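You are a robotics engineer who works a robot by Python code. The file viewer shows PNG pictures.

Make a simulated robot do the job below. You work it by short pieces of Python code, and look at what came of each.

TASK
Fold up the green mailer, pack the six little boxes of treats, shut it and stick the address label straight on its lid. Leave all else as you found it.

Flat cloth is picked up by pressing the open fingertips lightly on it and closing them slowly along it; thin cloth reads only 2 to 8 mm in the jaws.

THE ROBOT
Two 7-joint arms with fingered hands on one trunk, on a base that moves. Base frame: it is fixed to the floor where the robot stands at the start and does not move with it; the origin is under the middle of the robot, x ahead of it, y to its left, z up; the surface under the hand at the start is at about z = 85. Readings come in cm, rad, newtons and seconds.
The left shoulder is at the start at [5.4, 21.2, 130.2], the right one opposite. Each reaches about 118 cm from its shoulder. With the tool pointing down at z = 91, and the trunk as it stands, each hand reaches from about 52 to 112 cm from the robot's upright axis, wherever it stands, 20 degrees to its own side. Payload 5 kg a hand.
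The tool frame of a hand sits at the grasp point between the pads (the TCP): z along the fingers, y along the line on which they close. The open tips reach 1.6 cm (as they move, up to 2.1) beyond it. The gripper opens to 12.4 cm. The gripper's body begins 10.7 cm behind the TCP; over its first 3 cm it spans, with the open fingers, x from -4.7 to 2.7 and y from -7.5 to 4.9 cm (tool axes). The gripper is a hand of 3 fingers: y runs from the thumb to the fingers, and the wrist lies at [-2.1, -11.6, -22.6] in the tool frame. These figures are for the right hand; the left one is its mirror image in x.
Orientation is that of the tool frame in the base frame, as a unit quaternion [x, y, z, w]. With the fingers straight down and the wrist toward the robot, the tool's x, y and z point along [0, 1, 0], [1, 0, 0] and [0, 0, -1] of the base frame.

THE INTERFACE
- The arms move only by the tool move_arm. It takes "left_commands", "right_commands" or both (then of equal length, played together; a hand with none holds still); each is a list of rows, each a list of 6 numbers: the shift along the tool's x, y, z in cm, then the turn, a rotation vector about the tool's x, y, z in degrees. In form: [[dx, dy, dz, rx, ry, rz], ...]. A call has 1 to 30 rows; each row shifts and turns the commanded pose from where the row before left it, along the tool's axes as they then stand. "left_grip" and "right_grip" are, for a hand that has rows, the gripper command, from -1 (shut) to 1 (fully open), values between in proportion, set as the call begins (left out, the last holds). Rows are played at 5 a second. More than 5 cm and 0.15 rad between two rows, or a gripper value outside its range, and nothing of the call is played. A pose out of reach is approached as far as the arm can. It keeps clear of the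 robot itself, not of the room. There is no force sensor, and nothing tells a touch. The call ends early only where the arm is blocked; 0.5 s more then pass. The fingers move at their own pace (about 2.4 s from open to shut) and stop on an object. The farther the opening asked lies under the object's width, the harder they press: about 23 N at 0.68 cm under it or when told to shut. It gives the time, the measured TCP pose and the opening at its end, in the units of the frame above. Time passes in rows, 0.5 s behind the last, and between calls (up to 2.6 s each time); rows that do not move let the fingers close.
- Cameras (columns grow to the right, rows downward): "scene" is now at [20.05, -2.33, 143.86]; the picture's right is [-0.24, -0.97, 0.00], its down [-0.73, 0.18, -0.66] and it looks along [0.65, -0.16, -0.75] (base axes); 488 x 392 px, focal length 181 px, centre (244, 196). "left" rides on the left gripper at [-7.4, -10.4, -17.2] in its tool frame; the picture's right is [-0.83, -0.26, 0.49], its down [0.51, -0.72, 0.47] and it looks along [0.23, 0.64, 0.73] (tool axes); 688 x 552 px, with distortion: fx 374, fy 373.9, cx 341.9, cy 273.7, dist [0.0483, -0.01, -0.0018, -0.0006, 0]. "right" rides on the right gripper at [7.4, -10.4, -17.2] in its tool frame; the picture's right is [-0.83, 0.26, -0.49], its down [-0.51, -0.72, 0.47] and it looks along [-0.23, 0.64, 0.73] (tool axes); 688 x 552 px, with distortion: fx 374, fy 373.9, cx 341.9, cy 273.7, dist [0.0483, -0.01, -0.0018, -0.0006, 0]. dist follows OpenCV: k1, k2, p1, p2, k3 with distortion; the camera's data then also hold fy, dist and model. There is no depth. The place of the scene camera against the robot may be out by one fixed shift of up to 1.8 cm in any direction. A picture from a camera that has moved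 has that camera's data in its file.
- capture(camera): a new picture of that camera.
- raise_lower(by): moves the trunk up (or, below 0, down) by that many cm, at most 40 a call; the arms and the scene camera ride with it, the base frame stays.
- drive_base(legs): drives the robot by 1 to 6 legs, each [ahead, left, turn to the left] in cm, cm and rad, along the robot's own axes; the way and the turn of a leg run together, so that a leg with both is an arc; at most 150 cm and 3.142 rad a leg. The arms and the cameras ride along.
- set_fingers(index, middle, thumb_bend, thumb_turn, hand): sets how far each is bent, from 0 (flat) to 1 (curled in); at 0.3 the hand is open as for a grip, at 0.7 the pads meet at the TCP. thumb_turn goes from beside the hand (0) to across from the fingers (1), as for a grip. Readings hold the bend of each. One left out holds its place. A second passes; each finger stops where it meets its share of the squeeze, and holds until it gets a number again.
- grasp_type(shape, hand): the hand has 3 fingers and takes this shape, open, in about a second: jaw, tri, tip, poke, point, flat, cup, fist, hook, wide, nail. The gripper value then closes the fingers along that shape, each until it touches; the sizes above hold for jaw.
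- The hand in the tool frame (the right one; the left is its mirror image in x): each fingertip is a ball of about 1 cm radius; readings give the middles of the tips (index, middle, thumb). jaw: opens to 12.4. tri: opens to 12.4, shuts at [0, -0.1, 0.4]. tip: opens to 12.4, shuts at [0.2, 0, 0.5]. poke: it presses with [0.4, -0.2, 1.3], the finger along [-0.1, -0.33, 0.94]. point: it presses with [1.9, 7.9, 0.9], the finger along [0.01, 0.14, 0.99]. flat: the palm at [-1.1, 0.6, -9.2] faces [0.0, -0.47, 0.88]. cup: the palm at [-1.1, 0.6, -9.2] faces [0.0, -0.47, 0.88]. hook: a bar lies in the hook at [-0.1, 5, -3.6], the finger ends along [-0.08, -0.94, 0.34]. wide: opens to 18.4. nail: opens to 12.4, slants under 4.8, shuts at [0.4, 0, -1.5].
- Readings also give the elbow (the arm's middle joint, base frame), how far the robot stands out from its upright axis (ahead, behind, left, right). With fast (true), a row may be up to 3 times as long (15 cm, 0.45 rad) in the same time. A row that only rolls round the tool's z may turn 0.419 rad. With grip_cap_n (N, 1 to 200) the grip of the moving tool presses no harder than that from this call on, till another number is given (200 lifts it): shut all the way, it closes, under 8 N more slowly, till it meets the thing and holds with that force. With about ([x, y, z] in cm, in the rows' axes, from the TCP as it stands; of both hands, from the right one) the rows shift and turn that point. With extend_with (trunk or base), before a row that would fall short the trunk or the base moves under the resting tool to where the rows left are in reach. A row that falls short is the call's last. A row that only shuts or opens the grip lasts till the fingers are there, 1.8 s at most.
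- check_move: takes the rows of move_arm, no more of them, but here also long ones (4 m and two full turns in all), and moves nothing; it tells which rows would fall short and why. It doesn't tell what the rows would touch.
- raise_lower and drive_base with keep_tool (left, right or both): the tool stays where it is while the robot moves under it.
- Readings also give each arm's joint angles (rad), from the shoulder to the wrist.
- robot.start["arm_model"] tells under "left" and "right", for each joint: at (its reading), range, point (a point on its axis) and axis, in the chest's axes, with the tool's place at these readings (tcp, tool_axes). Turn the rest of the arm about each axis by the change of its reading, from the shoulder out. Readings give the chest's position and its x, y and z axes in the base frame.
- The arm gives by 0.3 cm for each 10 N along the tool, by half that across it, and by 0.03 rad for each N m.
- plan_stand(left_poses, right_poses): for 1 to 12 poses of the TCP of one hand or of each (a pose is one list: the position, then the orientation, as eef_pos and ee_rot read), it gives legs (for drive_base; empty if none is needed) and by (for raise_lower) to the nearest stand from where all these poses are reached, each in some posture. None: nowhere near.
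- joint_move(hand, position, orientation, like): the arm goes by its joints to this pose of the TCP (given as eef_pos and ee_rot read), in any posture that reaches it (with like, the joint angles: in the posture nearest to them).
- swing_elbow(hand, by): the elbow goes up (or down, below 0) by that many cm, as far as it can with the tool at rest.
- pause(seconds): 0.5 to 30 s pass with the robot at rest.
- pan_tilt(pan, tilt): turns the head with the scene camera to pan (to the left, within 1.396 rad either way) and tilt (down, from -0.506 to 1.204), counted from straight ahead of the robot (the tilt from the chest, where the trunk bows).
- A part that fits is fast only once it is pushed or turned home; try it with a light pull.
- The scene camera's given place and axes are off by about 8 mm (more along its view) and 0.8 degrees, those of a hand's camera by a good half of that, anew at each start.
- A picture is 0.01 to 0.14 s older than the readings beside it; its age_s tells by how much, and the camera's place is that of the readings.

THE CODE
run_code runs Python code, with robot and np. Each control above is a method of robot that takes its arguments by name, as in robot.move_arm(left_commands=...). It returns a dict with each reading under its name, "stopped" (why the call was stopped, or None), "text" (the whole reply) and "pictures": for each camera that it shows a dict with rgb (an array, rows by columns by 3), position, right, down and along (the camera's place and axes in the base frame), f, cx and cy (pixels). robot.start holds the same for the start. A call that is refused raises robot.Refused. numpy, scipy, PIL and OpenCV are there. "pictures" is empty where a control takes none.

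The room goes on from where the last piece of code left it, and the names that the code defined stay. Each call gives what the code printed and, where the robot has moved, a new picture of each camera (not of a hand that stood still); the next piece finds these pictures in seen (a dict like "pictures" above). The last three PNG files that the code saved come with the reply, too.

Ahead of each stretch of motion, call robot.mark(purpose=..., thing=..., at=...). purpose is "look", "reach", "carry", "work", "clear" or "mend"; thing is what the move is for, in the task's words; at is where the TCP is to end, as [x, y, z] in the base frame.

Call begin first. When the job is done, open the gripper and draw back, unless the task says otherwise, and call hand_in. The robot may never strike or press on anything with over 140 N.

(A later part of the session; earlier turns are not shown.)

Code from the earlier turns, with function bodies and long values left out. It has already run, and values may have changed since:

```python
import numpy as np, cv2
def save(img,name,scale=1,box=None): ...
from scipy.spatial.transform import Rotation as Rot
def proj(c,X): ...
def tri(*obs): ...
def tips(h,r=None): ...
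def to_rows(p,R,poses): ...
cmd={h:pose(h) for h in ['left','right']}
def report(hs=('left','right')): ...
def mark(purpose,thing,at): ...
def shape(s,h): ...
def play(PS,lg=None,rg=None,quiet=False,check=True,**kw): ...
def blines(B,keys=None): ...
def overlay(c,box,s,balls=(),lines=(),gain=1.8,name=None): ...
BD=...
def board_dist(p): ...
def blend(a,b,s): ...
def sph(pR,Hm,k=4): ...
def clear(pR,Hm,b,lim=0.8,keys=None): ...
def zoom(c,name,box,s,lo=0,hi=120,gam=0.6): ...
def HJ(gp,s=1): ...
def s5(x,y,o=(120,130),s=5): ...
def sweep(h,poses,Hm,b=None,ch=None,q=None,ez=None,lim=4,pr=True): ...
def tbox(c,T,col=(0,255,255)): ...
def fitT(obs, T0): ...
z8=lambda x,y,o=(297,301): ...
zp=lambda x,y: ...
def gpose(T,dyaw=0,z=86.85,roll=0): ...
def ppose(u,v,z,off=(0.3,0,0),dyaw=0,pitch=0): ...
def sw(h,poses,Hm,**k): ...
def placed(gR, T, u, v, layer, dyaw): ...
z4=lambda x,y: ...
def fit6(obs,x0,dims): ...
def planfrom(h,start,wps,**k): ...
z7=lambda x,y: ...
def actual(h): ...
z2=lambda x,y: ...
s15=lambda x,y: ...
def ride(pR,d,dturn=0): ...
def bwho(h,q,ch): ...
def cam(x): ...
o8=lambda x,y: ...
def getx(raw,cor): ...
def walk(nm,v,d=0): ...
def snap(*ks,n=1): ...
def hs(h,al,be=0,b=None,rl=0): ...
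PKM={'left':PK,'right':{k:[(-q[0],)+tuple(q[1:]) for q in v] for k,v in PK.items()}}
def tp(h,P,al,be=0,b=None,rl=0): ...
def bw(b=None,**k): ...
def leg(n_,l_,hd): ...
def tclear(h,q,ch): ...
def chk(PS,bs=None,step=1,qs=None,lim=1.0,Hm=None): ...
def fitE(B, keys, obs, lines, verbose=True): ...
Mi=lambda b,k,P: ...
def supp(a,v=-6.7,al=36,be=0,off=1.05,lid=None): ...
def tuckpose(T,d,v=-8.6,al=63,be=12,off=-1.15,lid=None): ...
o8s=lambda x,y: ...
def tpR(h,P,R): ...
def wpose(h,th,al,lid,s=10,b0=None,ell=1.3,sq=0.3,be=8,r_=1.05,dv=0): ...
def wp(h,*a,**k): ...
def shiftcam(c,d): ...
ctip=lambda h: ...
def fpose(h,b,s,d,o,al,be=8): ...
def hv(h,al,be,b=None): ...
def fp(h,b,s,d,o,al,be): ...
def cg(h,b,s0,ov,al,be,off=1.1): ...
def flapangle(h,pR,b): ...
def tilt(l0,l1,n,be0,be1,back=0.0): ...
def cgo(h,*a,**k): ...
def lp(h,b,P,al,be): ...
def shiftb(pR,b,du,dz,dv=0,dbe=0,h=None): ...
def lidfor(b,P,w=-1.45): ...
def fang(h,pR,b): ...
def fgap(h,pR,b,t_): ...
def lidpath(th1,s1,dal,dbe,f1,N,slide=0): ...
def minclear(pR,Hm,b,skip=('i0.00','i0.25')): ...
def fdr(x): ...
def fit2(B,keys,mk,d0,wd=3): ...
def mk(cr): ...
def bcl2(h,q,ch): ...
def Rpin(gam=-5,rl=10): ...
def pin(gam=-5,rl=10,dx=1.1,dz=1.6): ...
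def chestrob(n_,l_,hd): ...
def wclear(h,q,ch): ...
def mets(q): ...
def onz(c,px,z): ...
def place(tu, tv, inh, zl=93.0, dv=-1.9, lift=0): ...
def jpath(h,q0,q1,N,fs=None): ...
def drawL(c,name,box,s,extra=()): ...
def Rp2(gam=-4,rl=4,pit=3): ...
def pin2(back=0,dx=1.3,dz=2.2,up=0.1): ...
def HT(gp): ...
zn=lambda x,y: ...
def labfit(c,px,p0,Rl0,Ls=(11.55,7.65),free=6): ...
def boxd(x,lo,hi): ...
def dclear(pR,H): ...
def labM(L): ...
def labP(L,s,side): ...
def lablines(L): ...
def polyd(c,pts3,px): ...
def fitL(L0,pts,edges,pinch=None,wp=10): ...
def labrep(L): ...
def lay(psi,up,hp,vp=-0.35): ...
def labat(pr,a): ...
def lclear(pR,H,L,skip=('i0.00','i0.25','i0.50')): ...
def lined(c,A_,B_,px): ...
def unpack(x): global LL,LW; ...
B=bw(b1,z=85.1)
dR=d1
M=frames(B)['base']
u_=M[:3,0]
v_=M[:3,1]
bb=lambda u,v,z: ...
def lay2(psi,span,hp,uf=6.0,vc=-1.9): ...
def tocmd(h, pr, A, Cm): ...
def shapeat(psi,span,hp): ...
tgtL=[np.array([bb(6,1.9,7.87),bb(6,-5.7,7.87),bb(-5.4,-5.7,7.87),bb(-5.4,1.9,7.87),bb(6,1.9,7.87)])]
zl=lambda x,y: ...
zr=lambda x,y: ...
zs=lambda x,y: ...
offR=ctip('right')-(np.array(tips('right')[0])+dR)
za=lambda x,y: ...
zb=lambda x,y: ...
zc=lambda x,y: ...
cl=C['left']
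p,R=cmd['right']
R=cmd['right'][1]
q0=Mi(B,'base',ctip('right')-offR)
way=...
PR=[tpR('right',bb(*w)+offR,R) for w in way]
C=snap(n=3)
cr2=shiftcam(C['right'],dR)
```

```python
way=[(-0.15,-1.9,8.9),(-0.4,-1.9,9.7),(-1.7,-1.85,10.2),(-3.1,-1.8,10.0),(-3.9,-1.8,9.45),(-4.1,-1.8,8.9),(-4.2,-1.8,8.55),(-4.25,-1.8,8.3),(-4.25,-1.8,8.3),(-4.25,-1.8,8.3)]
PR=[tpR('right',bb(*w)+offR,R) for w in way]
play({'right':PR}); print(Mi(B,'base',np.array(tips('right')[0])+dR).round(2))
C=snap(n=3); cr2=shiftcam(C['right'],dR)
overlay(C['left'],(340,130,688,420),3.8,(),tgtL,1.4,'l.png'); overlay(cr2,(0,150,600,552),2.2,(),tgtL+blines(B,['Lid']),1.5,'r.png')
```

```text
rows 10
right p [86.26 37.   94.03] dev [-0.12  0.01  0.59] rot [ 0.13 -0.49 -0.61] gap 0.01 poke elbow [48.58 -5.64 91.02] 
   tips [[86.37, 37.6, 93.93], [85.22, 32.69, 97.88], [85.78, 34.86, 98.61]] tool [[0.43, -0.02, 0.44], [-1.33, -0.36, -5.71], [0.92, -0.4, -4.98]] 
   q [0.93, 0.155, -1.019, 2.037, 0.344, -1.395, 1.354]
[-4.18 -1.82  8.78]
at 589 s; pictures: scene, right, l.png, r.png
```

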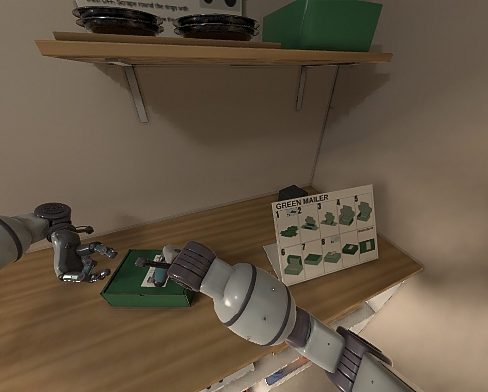

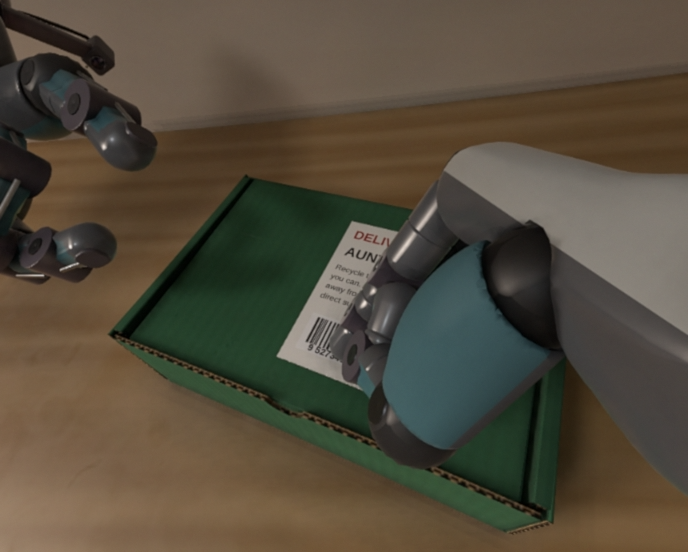

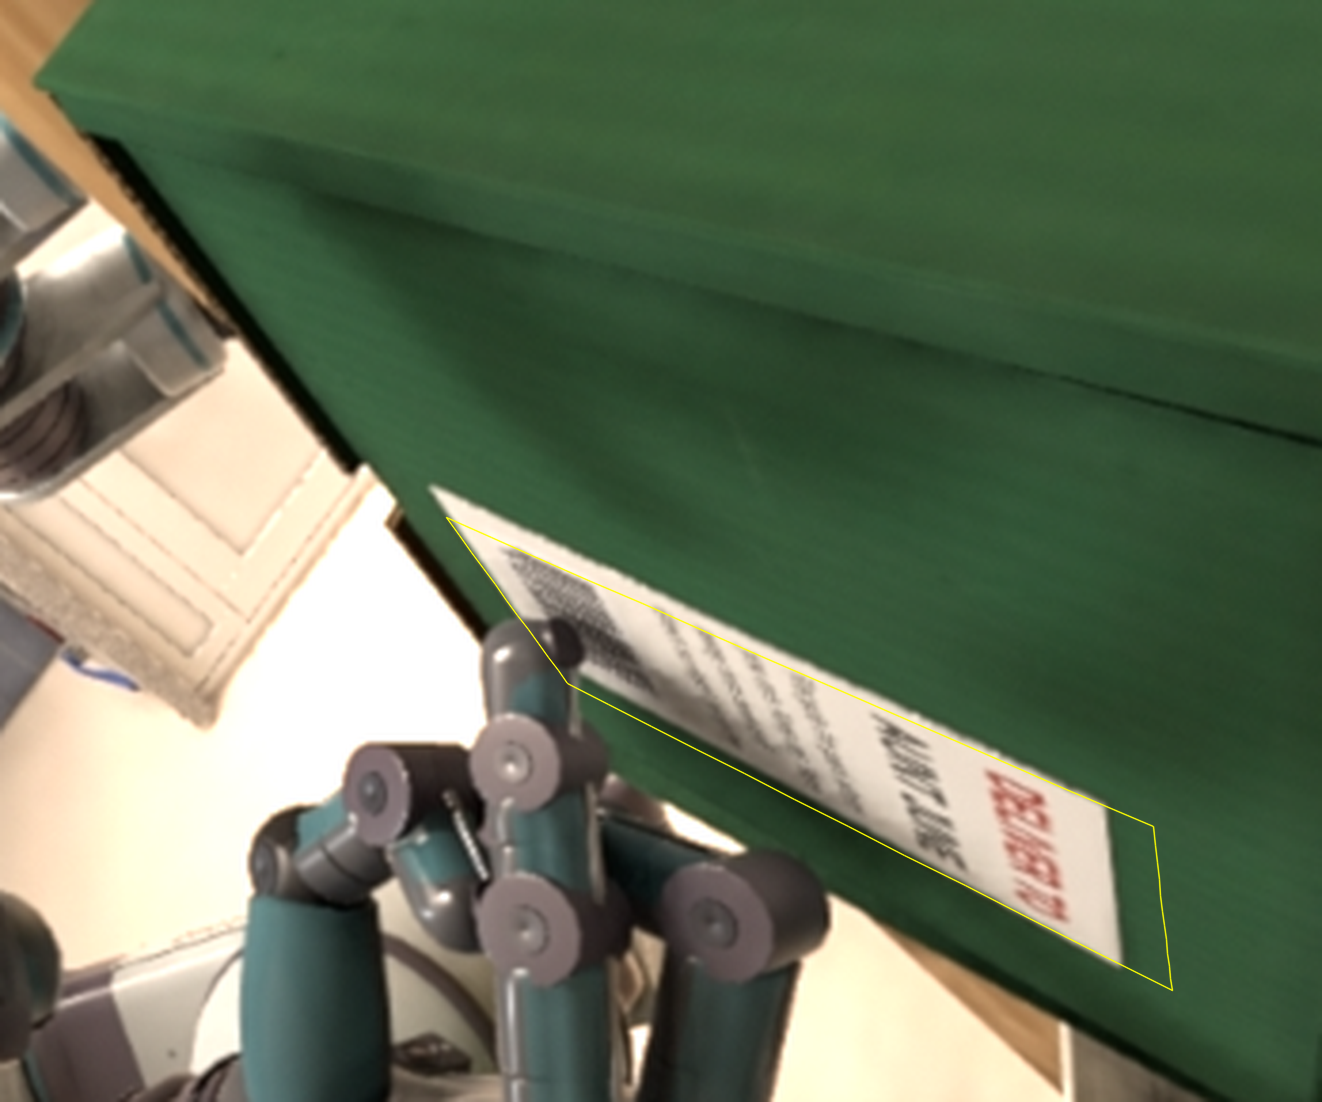

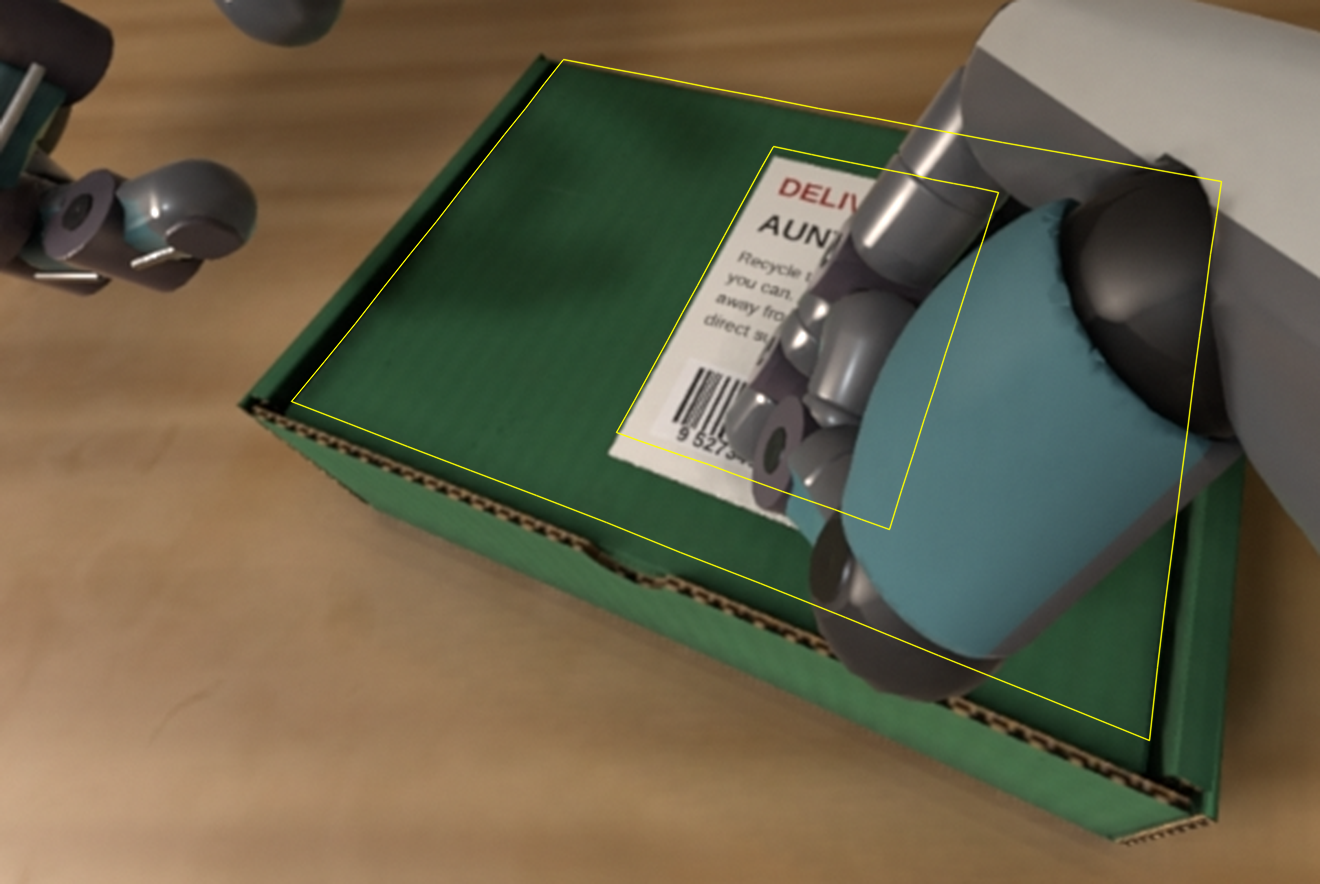

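```python
Cpress=C
way=[(-4.25,-1.8,8.8),(-4.25,-1.85,9.5),(-4.2,-2.4,10.5),(-4.0,-3.8,11.4),(-3.8,-5.8,12.1),(-3.6,-7.8,12.6),(-3.5,-9.0,12.9)]
PR=[tpR('right',bb(*w)+offR,R) for w in way]
mark('clear','address label',PR[-1][0])
play({'right':PR})
C=snap(n=4); cr2=shiftcam(C['right'],dR)
zoom(C['left'],'l.png',(420,235,660,405),5.5,0,200,0.7); zoom(C['right'],'r.png',(20,150,520,552),2.7,0,150,0.7); zoom(C['scene'],'s.png',(80,200,230,320),8,0,200,0.7)
```

```text
rows 7
right p [84.13 30.23 98.13] dev [-0.25  0.2   0.09] rot [-0.06 -0.17 -0.57] gap 0.01 poke elbow [ 46.97 -10.79  92.67] 
   tips [[84.45, 30.85, 98.07], [83.11, 25.93, 102.0], [83.68, 28.11, 102.72]] tool [[0.52, 0.17, 0.43], [-1.33, -0.36, -5.71], [0.92, -0.4, -4.98]] 
   q [0.958, 0.267, -0.927, 2.166, 0.469, -1.464, 1.335]
at 591 s; pictures: scene, right, l.png, r.png, s.png
```

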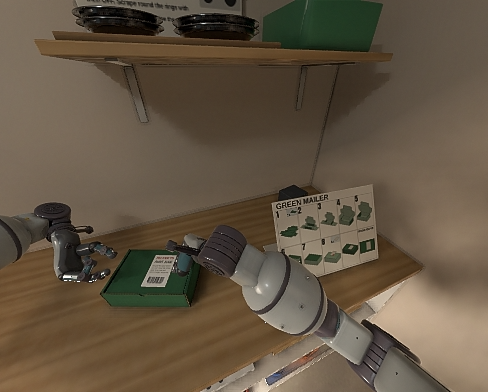

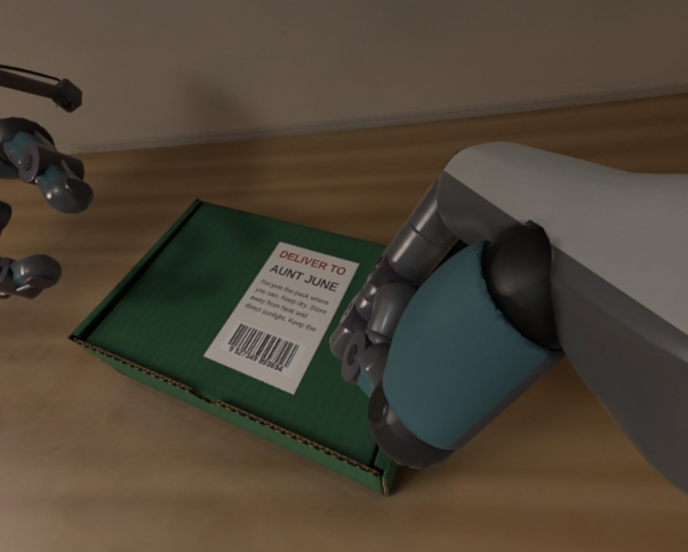

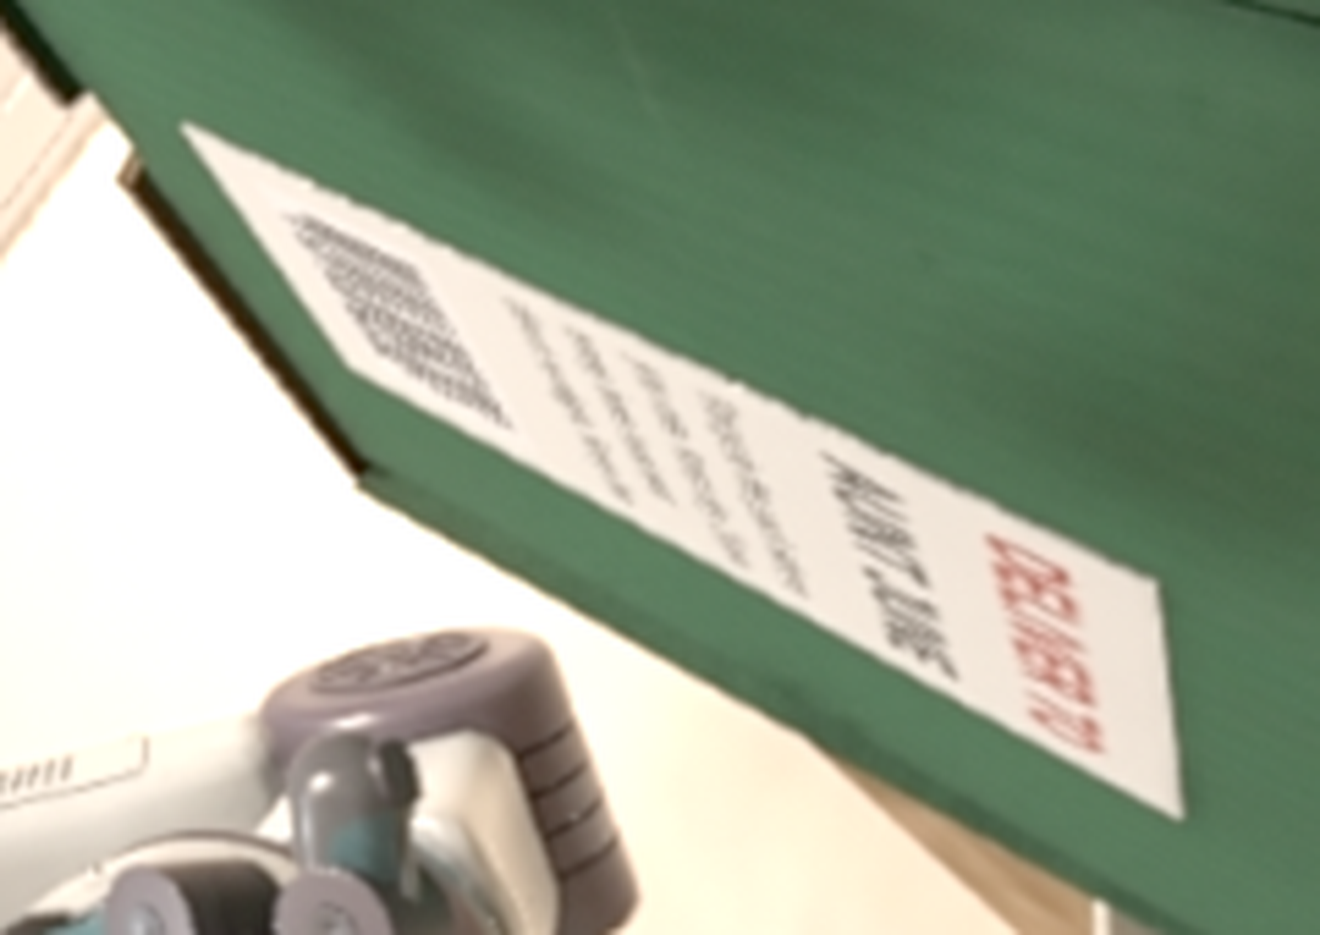

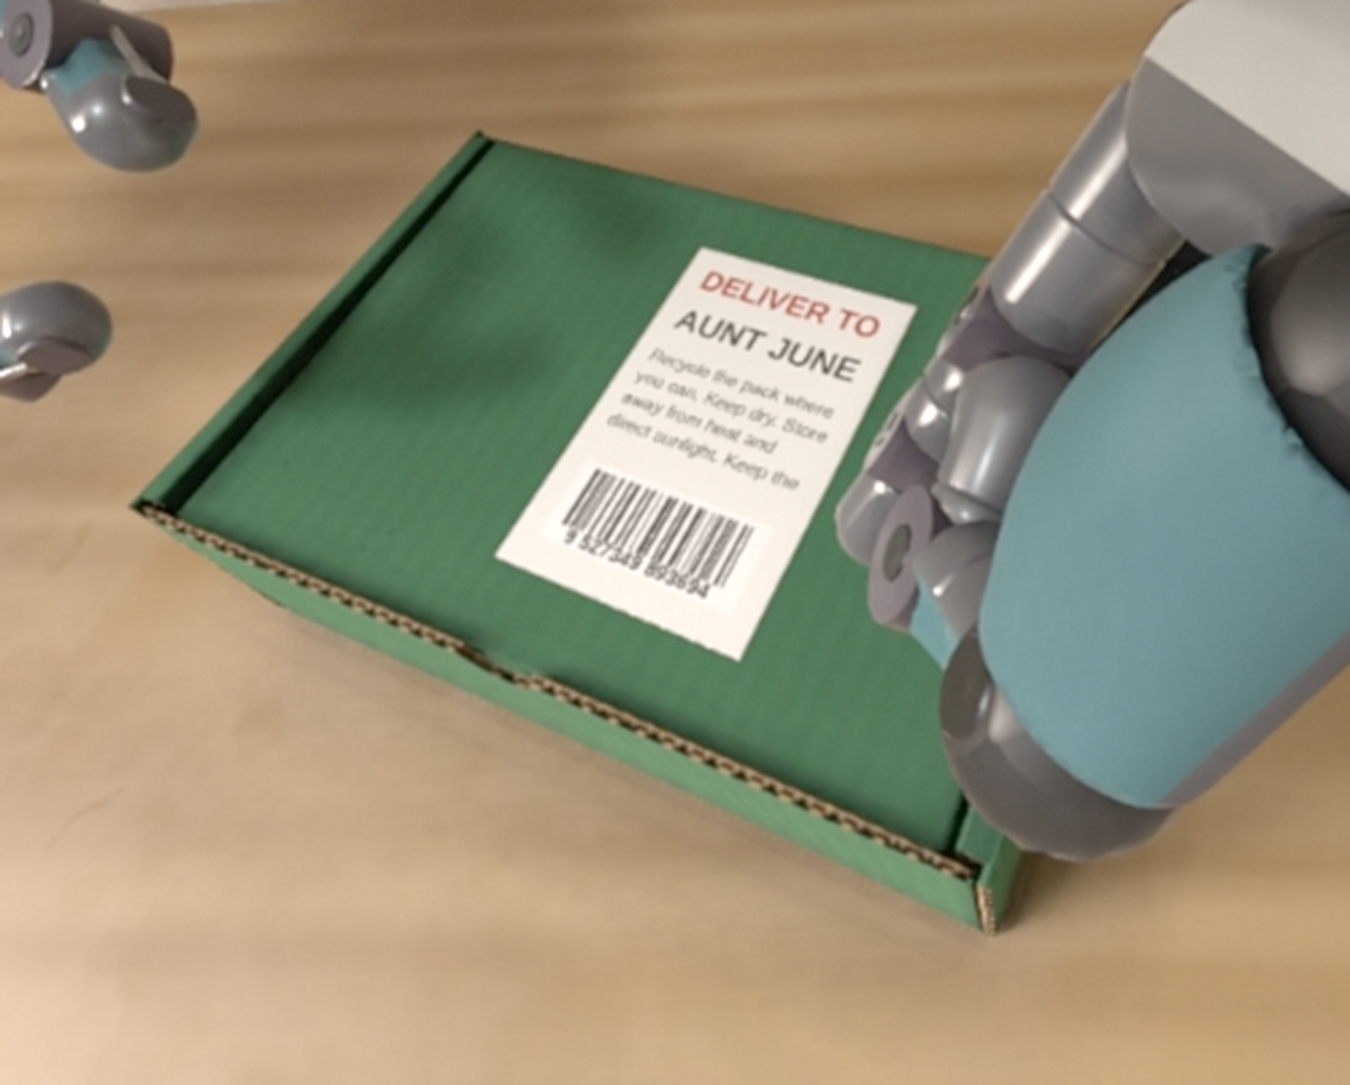

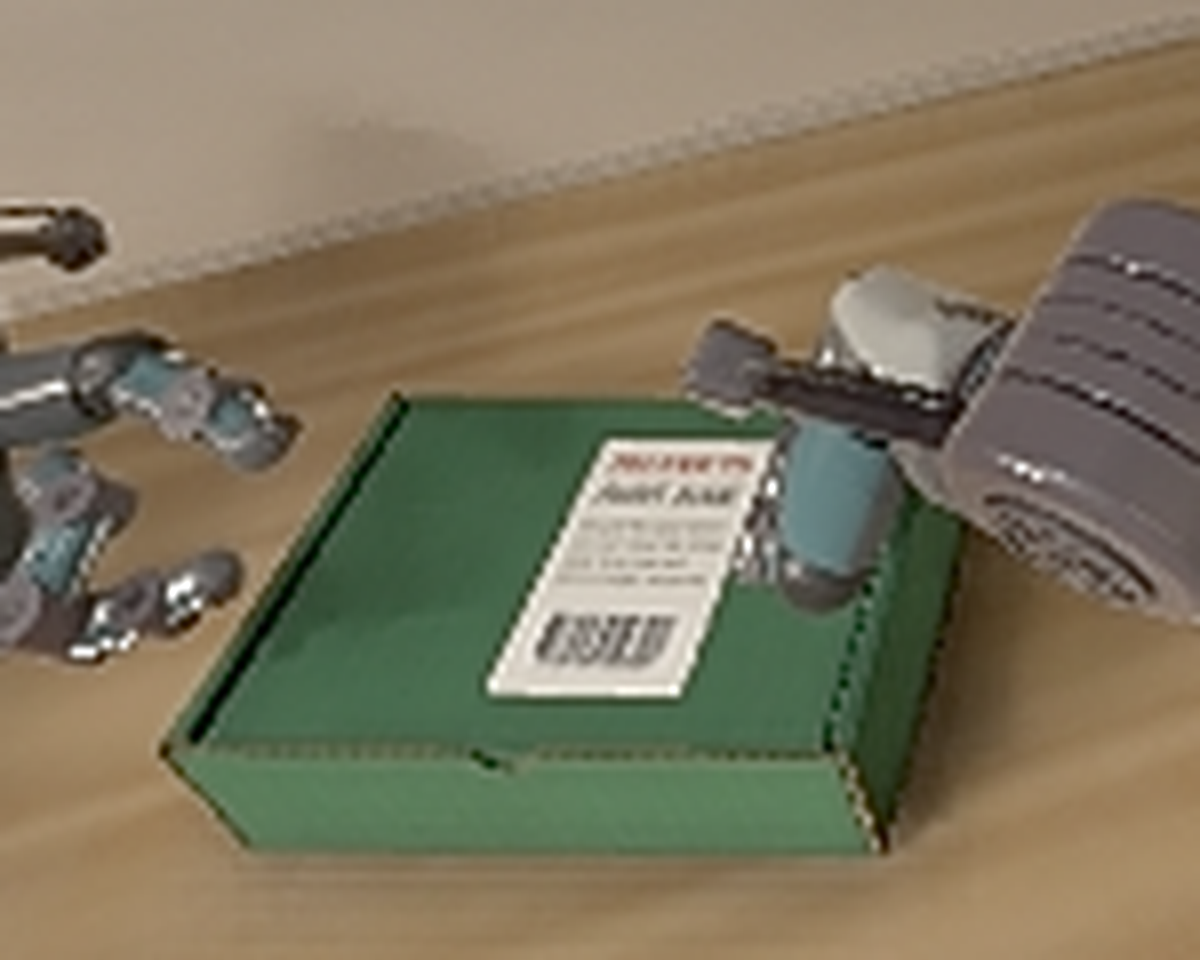

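```python
zr=lambda x,y:s5(x,y,(20,150),2.7); zl=lambda x,y:s5(x,y,(420,235),5.5); cl=C['left']
Q={}
for k,a,b in (('BL',zr(701,247),zl(1157,580)),('BR',zr(917,305),zl(1185,820)),('FR',zr(740,661),zl(347,362)),('FL',zr(495,555),zl(179,122))):
    X,e=tri((cr2,*a),(cl,*b)); Q[k]=Mi(B,'base',onz(cr2,a,92.98 if k[0]=='B' else 92.7)); print(k,Mi(B,'base',X).round(2),np.round(e,2),Q[k].round(2))
rim={k:Mi(B,'base',onz(cr2,px,93.05)) for k,px in (('BL',zr(479,130)),('FL',zr(130,504)),('FR',zr(990,884)))}
hg=[Mi(B,'base',onz(cr2,px,93.0)) for px in (zr(500,141),zr(990,259))]
an=lambda d:np.degrees(np.arctan2(d[1],d[0]))
print({k:v.round(2) for k,v in rim.items()},[x.round(2) for x in hg])
print('label sides',an(Q['BL']-Q['FL']).round(1),an(Q['BR']-Q['FR']).round(1),(an(Q['BL']-Q['BR'])-90).round(1),(an(Q['FL']-Q['FR'])-90).round(1),'box',an(rim['BL']-rim['FL']).round(1),(an(rim['FL']-rim['FR'])-90).round(1),(an(hg[0]-hg[1])-90).round(1))
# rectified top view
import cv2
U,V=np.meshgrid(np.linspace(11,-11,660),np.linspace(15,-15,900),indexing='ij')
Pw=np.stack([bb(u,v,7.75) for u,v in zip(U.ravel()[::1],V.ravel()[::1])]) if False else (M@np.stack([U.ravel(),V.ravel(),np.full(U.size,7.75),np.ones(U.size)]))[:3].T
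try:
    px=np.array(proj(cr2,Pw)).reshape(660,900,2).astype(np.float32)
except Exception as e:
    g_=np.array([proj(cr2,x) for x in Pw.reshape(660,900,3)[::20,::20].reshape(-1,3)]).reshape(33,45,2).astype(np.float32); px=cv2.resize(g_,(900,660),interpolation=cv2.INTER_CUBIC)
im=cv2.remap(cr2['rgb'],px[...,0],px[...,1],cv2.INTER_CUBIC); save(np.clip(im/150,0,1)**0.7*255,'top.png',1,(0,0,900,660))
zoom(C['scene'],'b.png',(335,215,395,275),14,0,200,0.8)
```

```text
BL [5.5  1.83 7.83] [0.09 0.09] [5.57 1.8  7.88]
BR [ 5.38 -5.87  7.88] [0.08 0.08] [ 5.47 -5.87  7.88]
FR [-6.17 -5.59  7.45] [0.1 0.1] [-6.12 -5.69  7.6 ]
FL [-5.94  2.13  7.48] [0.08 0.08] [-5.9   1.99  7.6 ]
{'BL': array([ 8.18, 12.77,  7.95]), 'FL': array([-8.29, 12.95,  7.95]), 'FR': array([ -8.45, -12.94,   7.95])} [array([ 7.94, 11.66,  7.9 ]), array([ 7.85, -7.38,  7.9 ])]
label sides -1.0 -0.9 -0.7 -1.6 box -0.6 -0.4 -0.3
at 591 s; pictures: top.png, b.png
```

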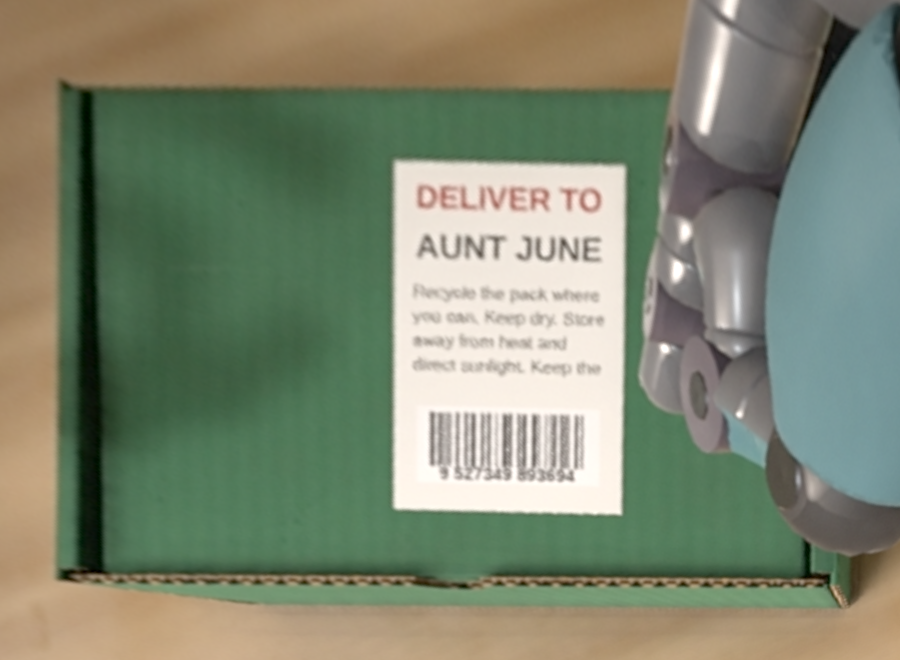

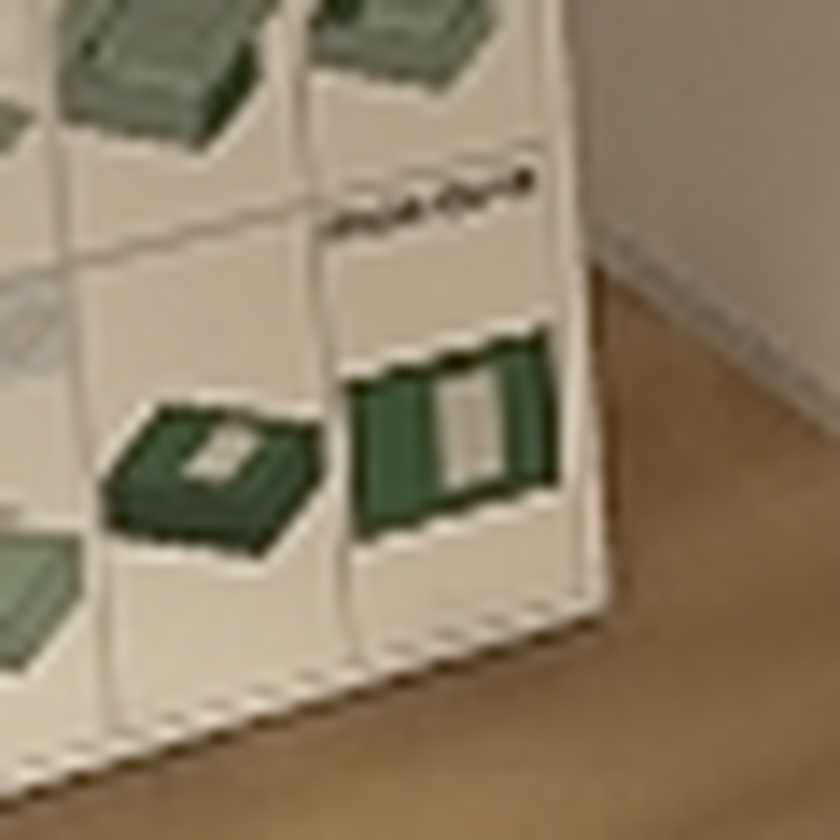

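```python
pL,RL_=cmd['left']; pR,RR_=cmd['right']
EL=(np.array([84,57,113.]),Rot.from_euler('z',28,degrees=True).as_matrix()@Rot.from_rotvec(-v_*np.radians(20)).as_matrix()@RL_)
ER=(np.array([75,17,107.]),Rot.from_euler('z',-15,degrees=True).as_matrix()@RR_)
N=10; PS={'left':[],'right':[]}
for i in range(1,N+1):
    f=i/N; f=0.4*f+0.6*f*f*(3-2*f); PS['left'].append(blend(cmd['left'],EL,f)); PS['right'].append(blend(cmd['right'],ER,f))
chk(PS,B,step=3,lim=4,Hm={'left':HT(12.4),'right':PKM['right']})
print(clear(ER,HJ(12.4,1),B,8,['Lid','SR','F']), min(board_dist(x)-r_ for nm,x,r_ in sph(ER,HJ(12.4,1))))
print(robot.check_move(**{h+'_commands':to_rows(*cmd[h],PS[h]) for h in PS})['text'][:200])
```

```text
0 hh 22.9  | l e0.0 el[ 71.  84. 122.] q5 1.9 q6 -0.8 bd 53 tb 13 {} | r e0.0 el[ 47. -11.  93.] q5 -1.5 q6 1.3 bd 15 tb 8 {}
3 hh 29.7  | l e0.0 el[ 65.  89. 126.] q5 1.8 q6 -0.9 bd 56 tb 16 {} | r e0.0 el[ 45. -14.  93.] q5 -1.6 q6 1.4 bd 17 tb 10 {}
6 hh 37.0  | l e0.0 el[ 57.  93. 132.] q5 1.6 q6 -0.9 bd 59 tb 19 {} | r e0.0 el[ 43. -17.  94.] q5 -1.7 q6 1.5 bd 15 tb 12 {}
9 hh 41.1  | l e0.0 el[ 51.  94. 135.] q5 1.5 q6 -1.0 bd 61 tb 21 {} | r e1.6 el[ 43. -21.  98.] q5 -1.7 q6 1.6 bd 13 tb 14 {}
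{} 12.656598100853131
right hand would fall short: row 10 (row 10: joint 4 at its end (1 is at the shoulder); short by 0.9 cm and 0.017 rad; the last pose is in reach with the trunk moved by 5.0 cm; with extend_with the ro
at 591 s; pictures: scene
```

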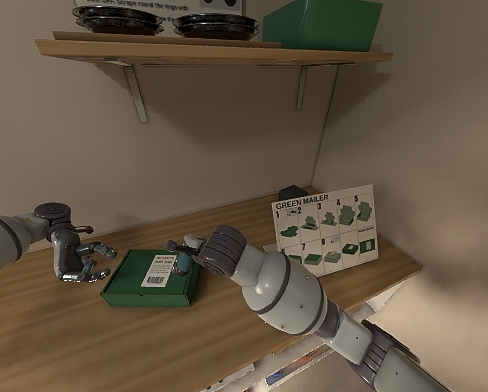

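```python
EL=(np.array([85,54,112.]),Rot.from_euler('z',18,degrees=True).as_matrix()@Rot.from_rotvec(-v_*np.radians(20)).as_matrix()@RL_)
ER=(np.array([79,18,107.]),Rot.from_euler('z',-15,degrees=True).as_matrix()@RR_)
N=10; PS={'left':[],'right':[]}
for i in range(1,N+1):
    f=i/N; f=0.4*f+0.6*f*f*(3-2*f); PS['left'].append(blend(cmd['left'],EL,f)); PS['right'].append(blend(cmd['right'],ER,f))
chk(PS,B,step=9,lim=4,Hm={'left':HT(12.4),'right':PKM['right']}); print(min(board_dist(x)-r_ for nm,x,r_ in sph(ER,HJ(12.4,1))))
mark('clear','the shut mailer',ER[0])
play(PS,lg=1)
shape('jaw','right'); report()
C=snap(n=3); zoom(C['scene'],'s.png',(60,160,440,340),3.5,0,200,0.7); zoom(C['right'],'r.png',(0,100,688,552),2,0,150,0.7); zoom(C['left'],'l.png',(0,0,688,552),1.8,0,170,0.7)
```

```text
0 hh 22.6  | l e0.0 el[ 71.  83. 122.] q5 1.9 q6 -0.8 bd 53 tb 13 {} | r e0.0 el[ 47. -11.  93.] q5 -1.5 q6 1.3 bd 15 tb 8 {}
9 hh 38.2  | l e0.0 el[ 56.  93. 132.] q5 1.6 q6 -1.0 bd 59 tb 20 {} | r e0.0 el[ 44. -17.  95.] q5 -1.7 q6 1.5 bd 13 tb 11 {}
12.68357416398613
rows 10
left p [ 84.01  54.41 112.08] dev [-0.99  0.41  0.08] rot [-0.04 -0.53  0.22] gap 11.08 tip elbow [ 55.15  93.47 132.9 ] 
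   tips [[79.2, 55.0, 106.81], [84.46, 60.18, 113.33], [88.93, 53.37, 117.49]] tool [[-0.03, 7.16, 0.27], [1.28, -0.52, -5.76], [-0.01, -7.39, 0.15]] 
   q [1.381, 1.709, -1.258, 1.843, -0.469, 1.58, -0.993]
right p [ 78.75  18.16 107.02] dev [-0.25  0.16  0.02] rot [-0.2  -0.2   0.05] gap 0.01 poke elbow [ 44.65 -16.65  94.71] 
   tips [[79.22, 18.68, 106.96], [76.7, 14.25, 110.89], [77.79, 16.22, 111.62]] tool [[0.52, 0.17, 0.43], [-1.33, -0.36, -5.71], [0.92, -0.4, -4.98]] 
   q [0.969, 0.398, -0.724, 2.433, 0.515, -1.742, 1.515]
left p [ 84.01  54.41 112.08] dev [-0.99  0.41  0.08] rot [-0.04 -0.53  0.22] gap 11.08 tip elbow [ 55.26  93.54 132.78] 
   tips [[79.2, 55.0, 106.81], [84.46, 60.18, 113.33], [88.93, 53.37, 117.49]] tool [[-0.03, 7.16, 0.27], [1.28, -0.52, -5.76], [-0.01, -7.39, 0.15]] 
   q [1.381, 1.709, -1.258, 1.843, -0.469, 1.58, -0.993]
right p [ 78.74  18.16 107.01] dev [-0.26  0.16  0.01] rot [-0.2  -0.2   0.05] gap 11.5 jaw elbow [ 44.65 -16.65  94.71] 
   tips [[85.12, 15.84, 106.42], [83.95, 14.21, 104.99], [72.74, 21.52, 107.43]] tool [[0.83, 6.74, 0.49], [-1.63, 6.62, 0.5], [-0.05, -6.89, 0.3]] 
   q [0.969, 0.398, -0.724, 2.431, 0.517, -1.742, 1.515]
at 595 s; pictures: scene, right, left, s.png, r.png, l.png
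```

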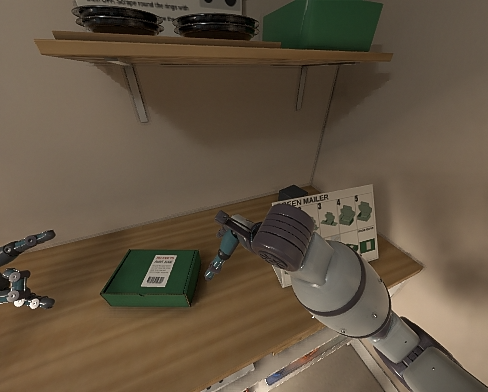

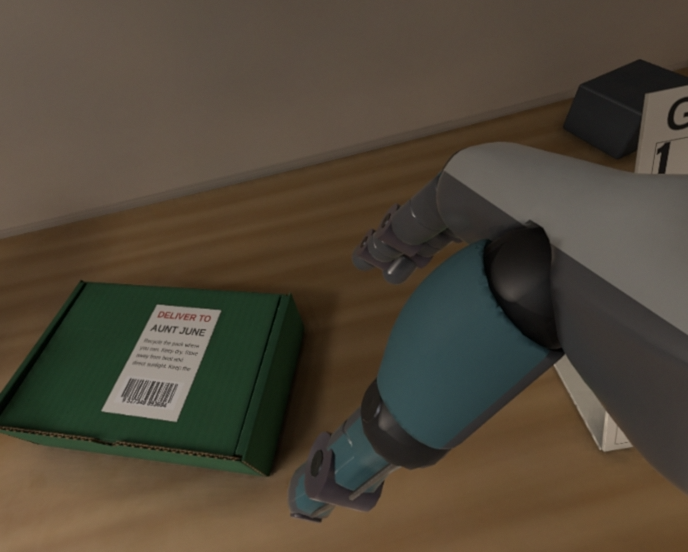

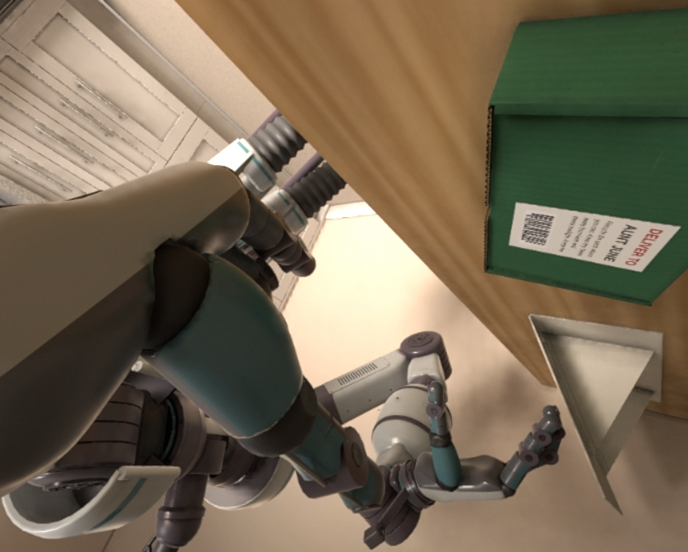

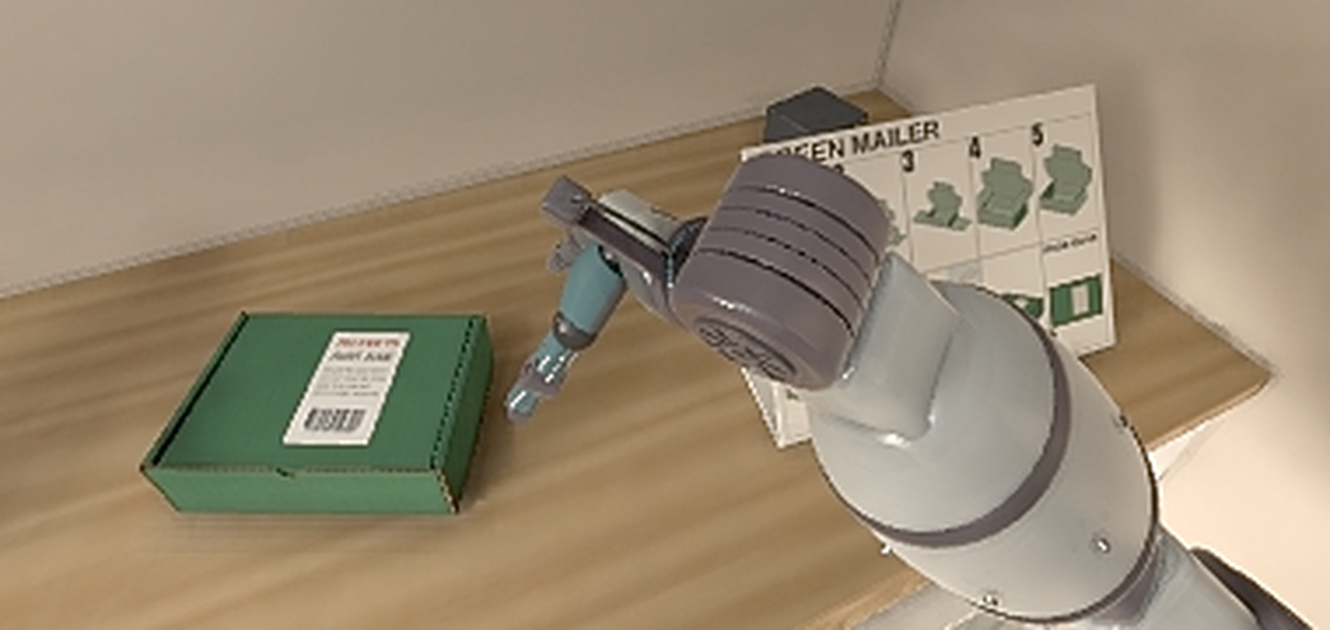

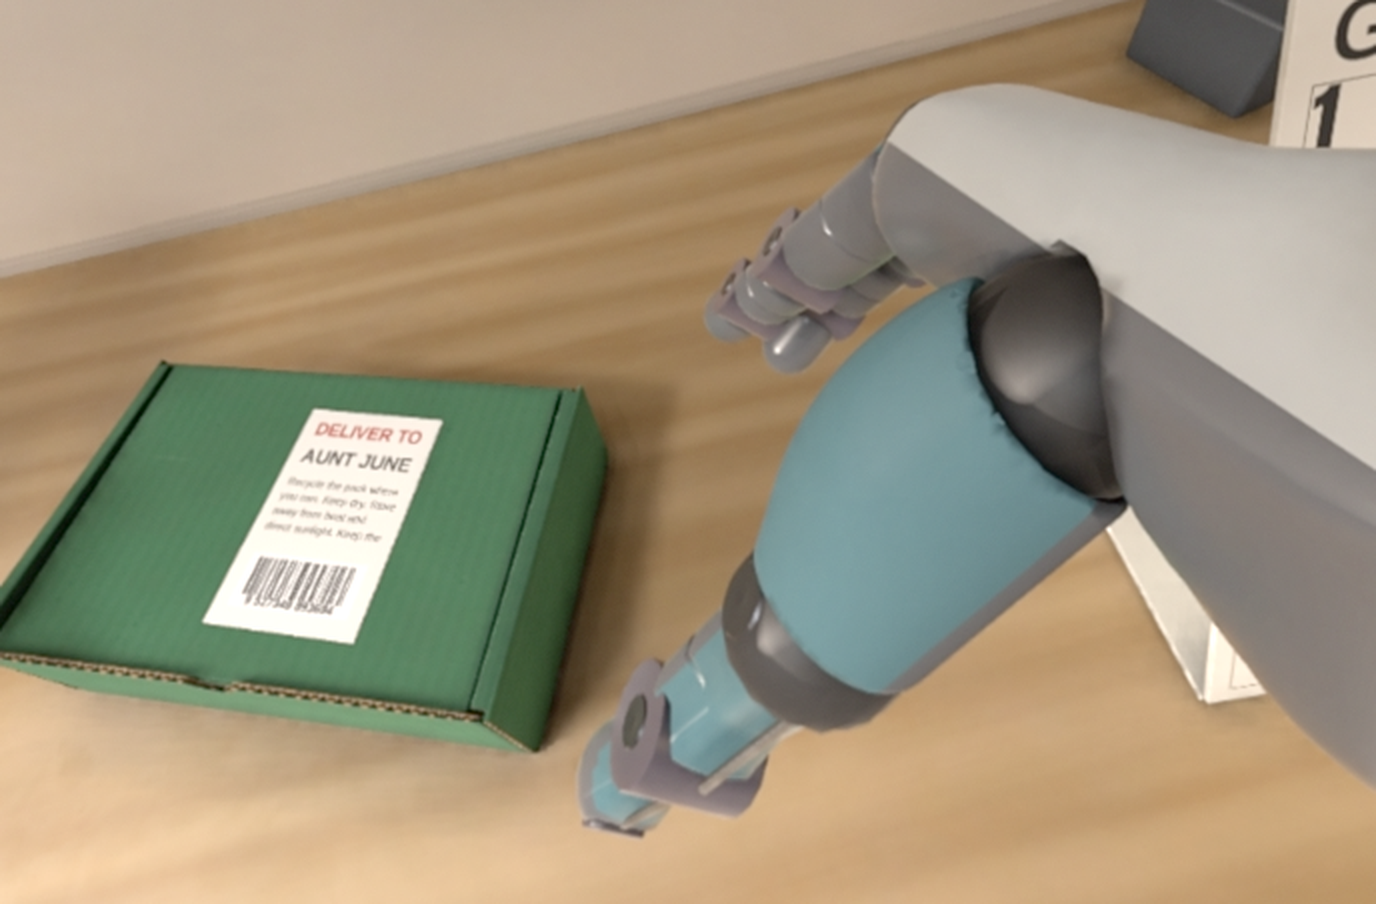

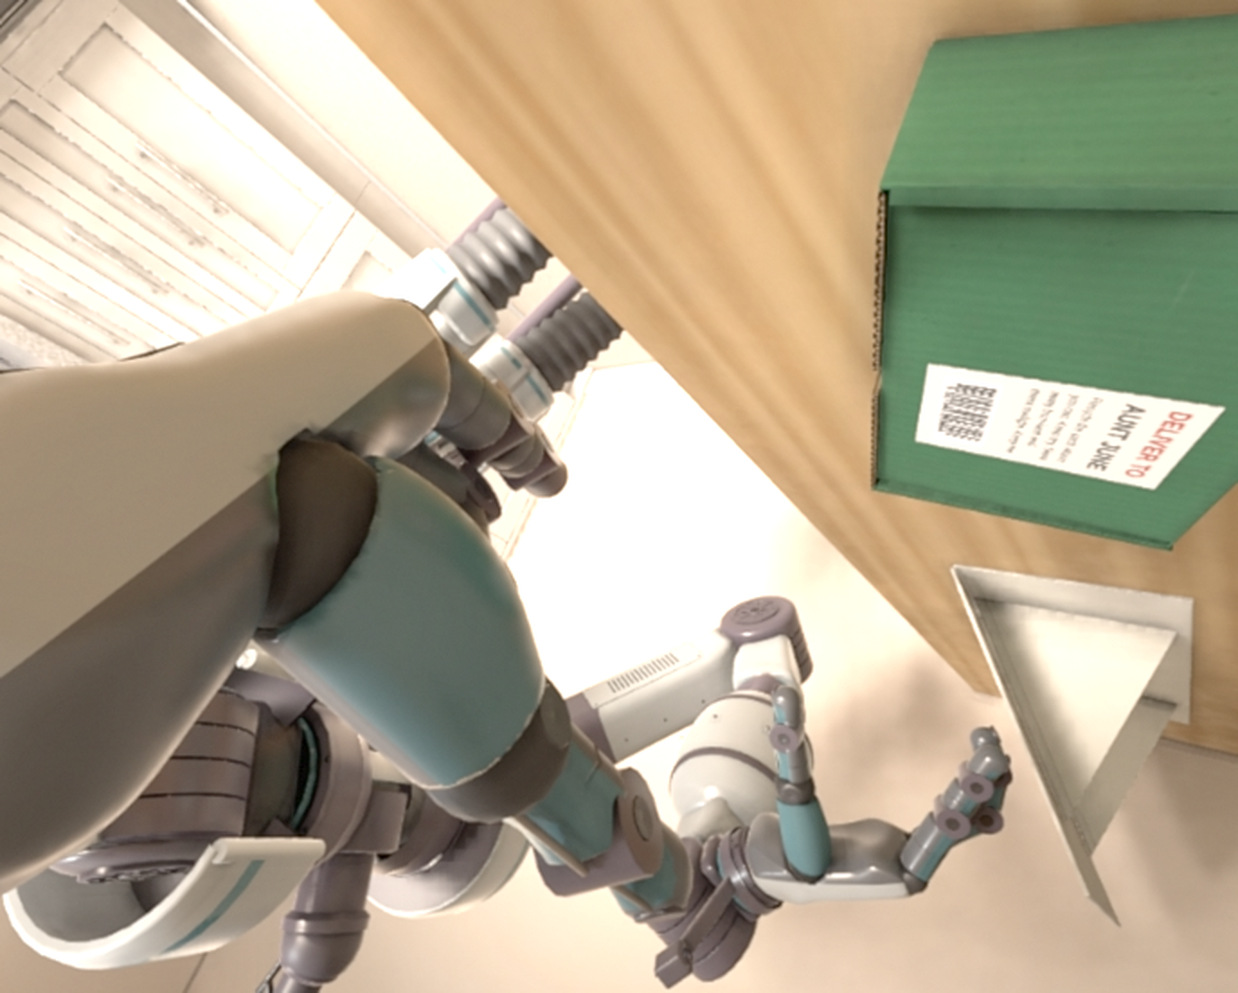

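```python
c=C['right']
print('dispenser',onz(c,(563.5,127.5),85.05).round(1),onz(c,(618,157),85.05).round(1),'was (118.8,-27.4),(108.3,-29.7)')
print('board TL',np.round(proj(c,BD['TL'])),'seen (644,93); BL',np.round(proj(c,BD['BL'])),'seen (603,451)')
```

```text
dispenser [118.6 -27.3  85. ] [108.6 -29.9  85. ] was (118.8,-27.4),(108.3,-29.7)
board TL [647.  91.] seen (644,93); BL [599. 448.] seen (603,451)
at 595 s; pictures: none, as the robot has not moved
```

Request:
hand_in()

```text
Handed in.
```

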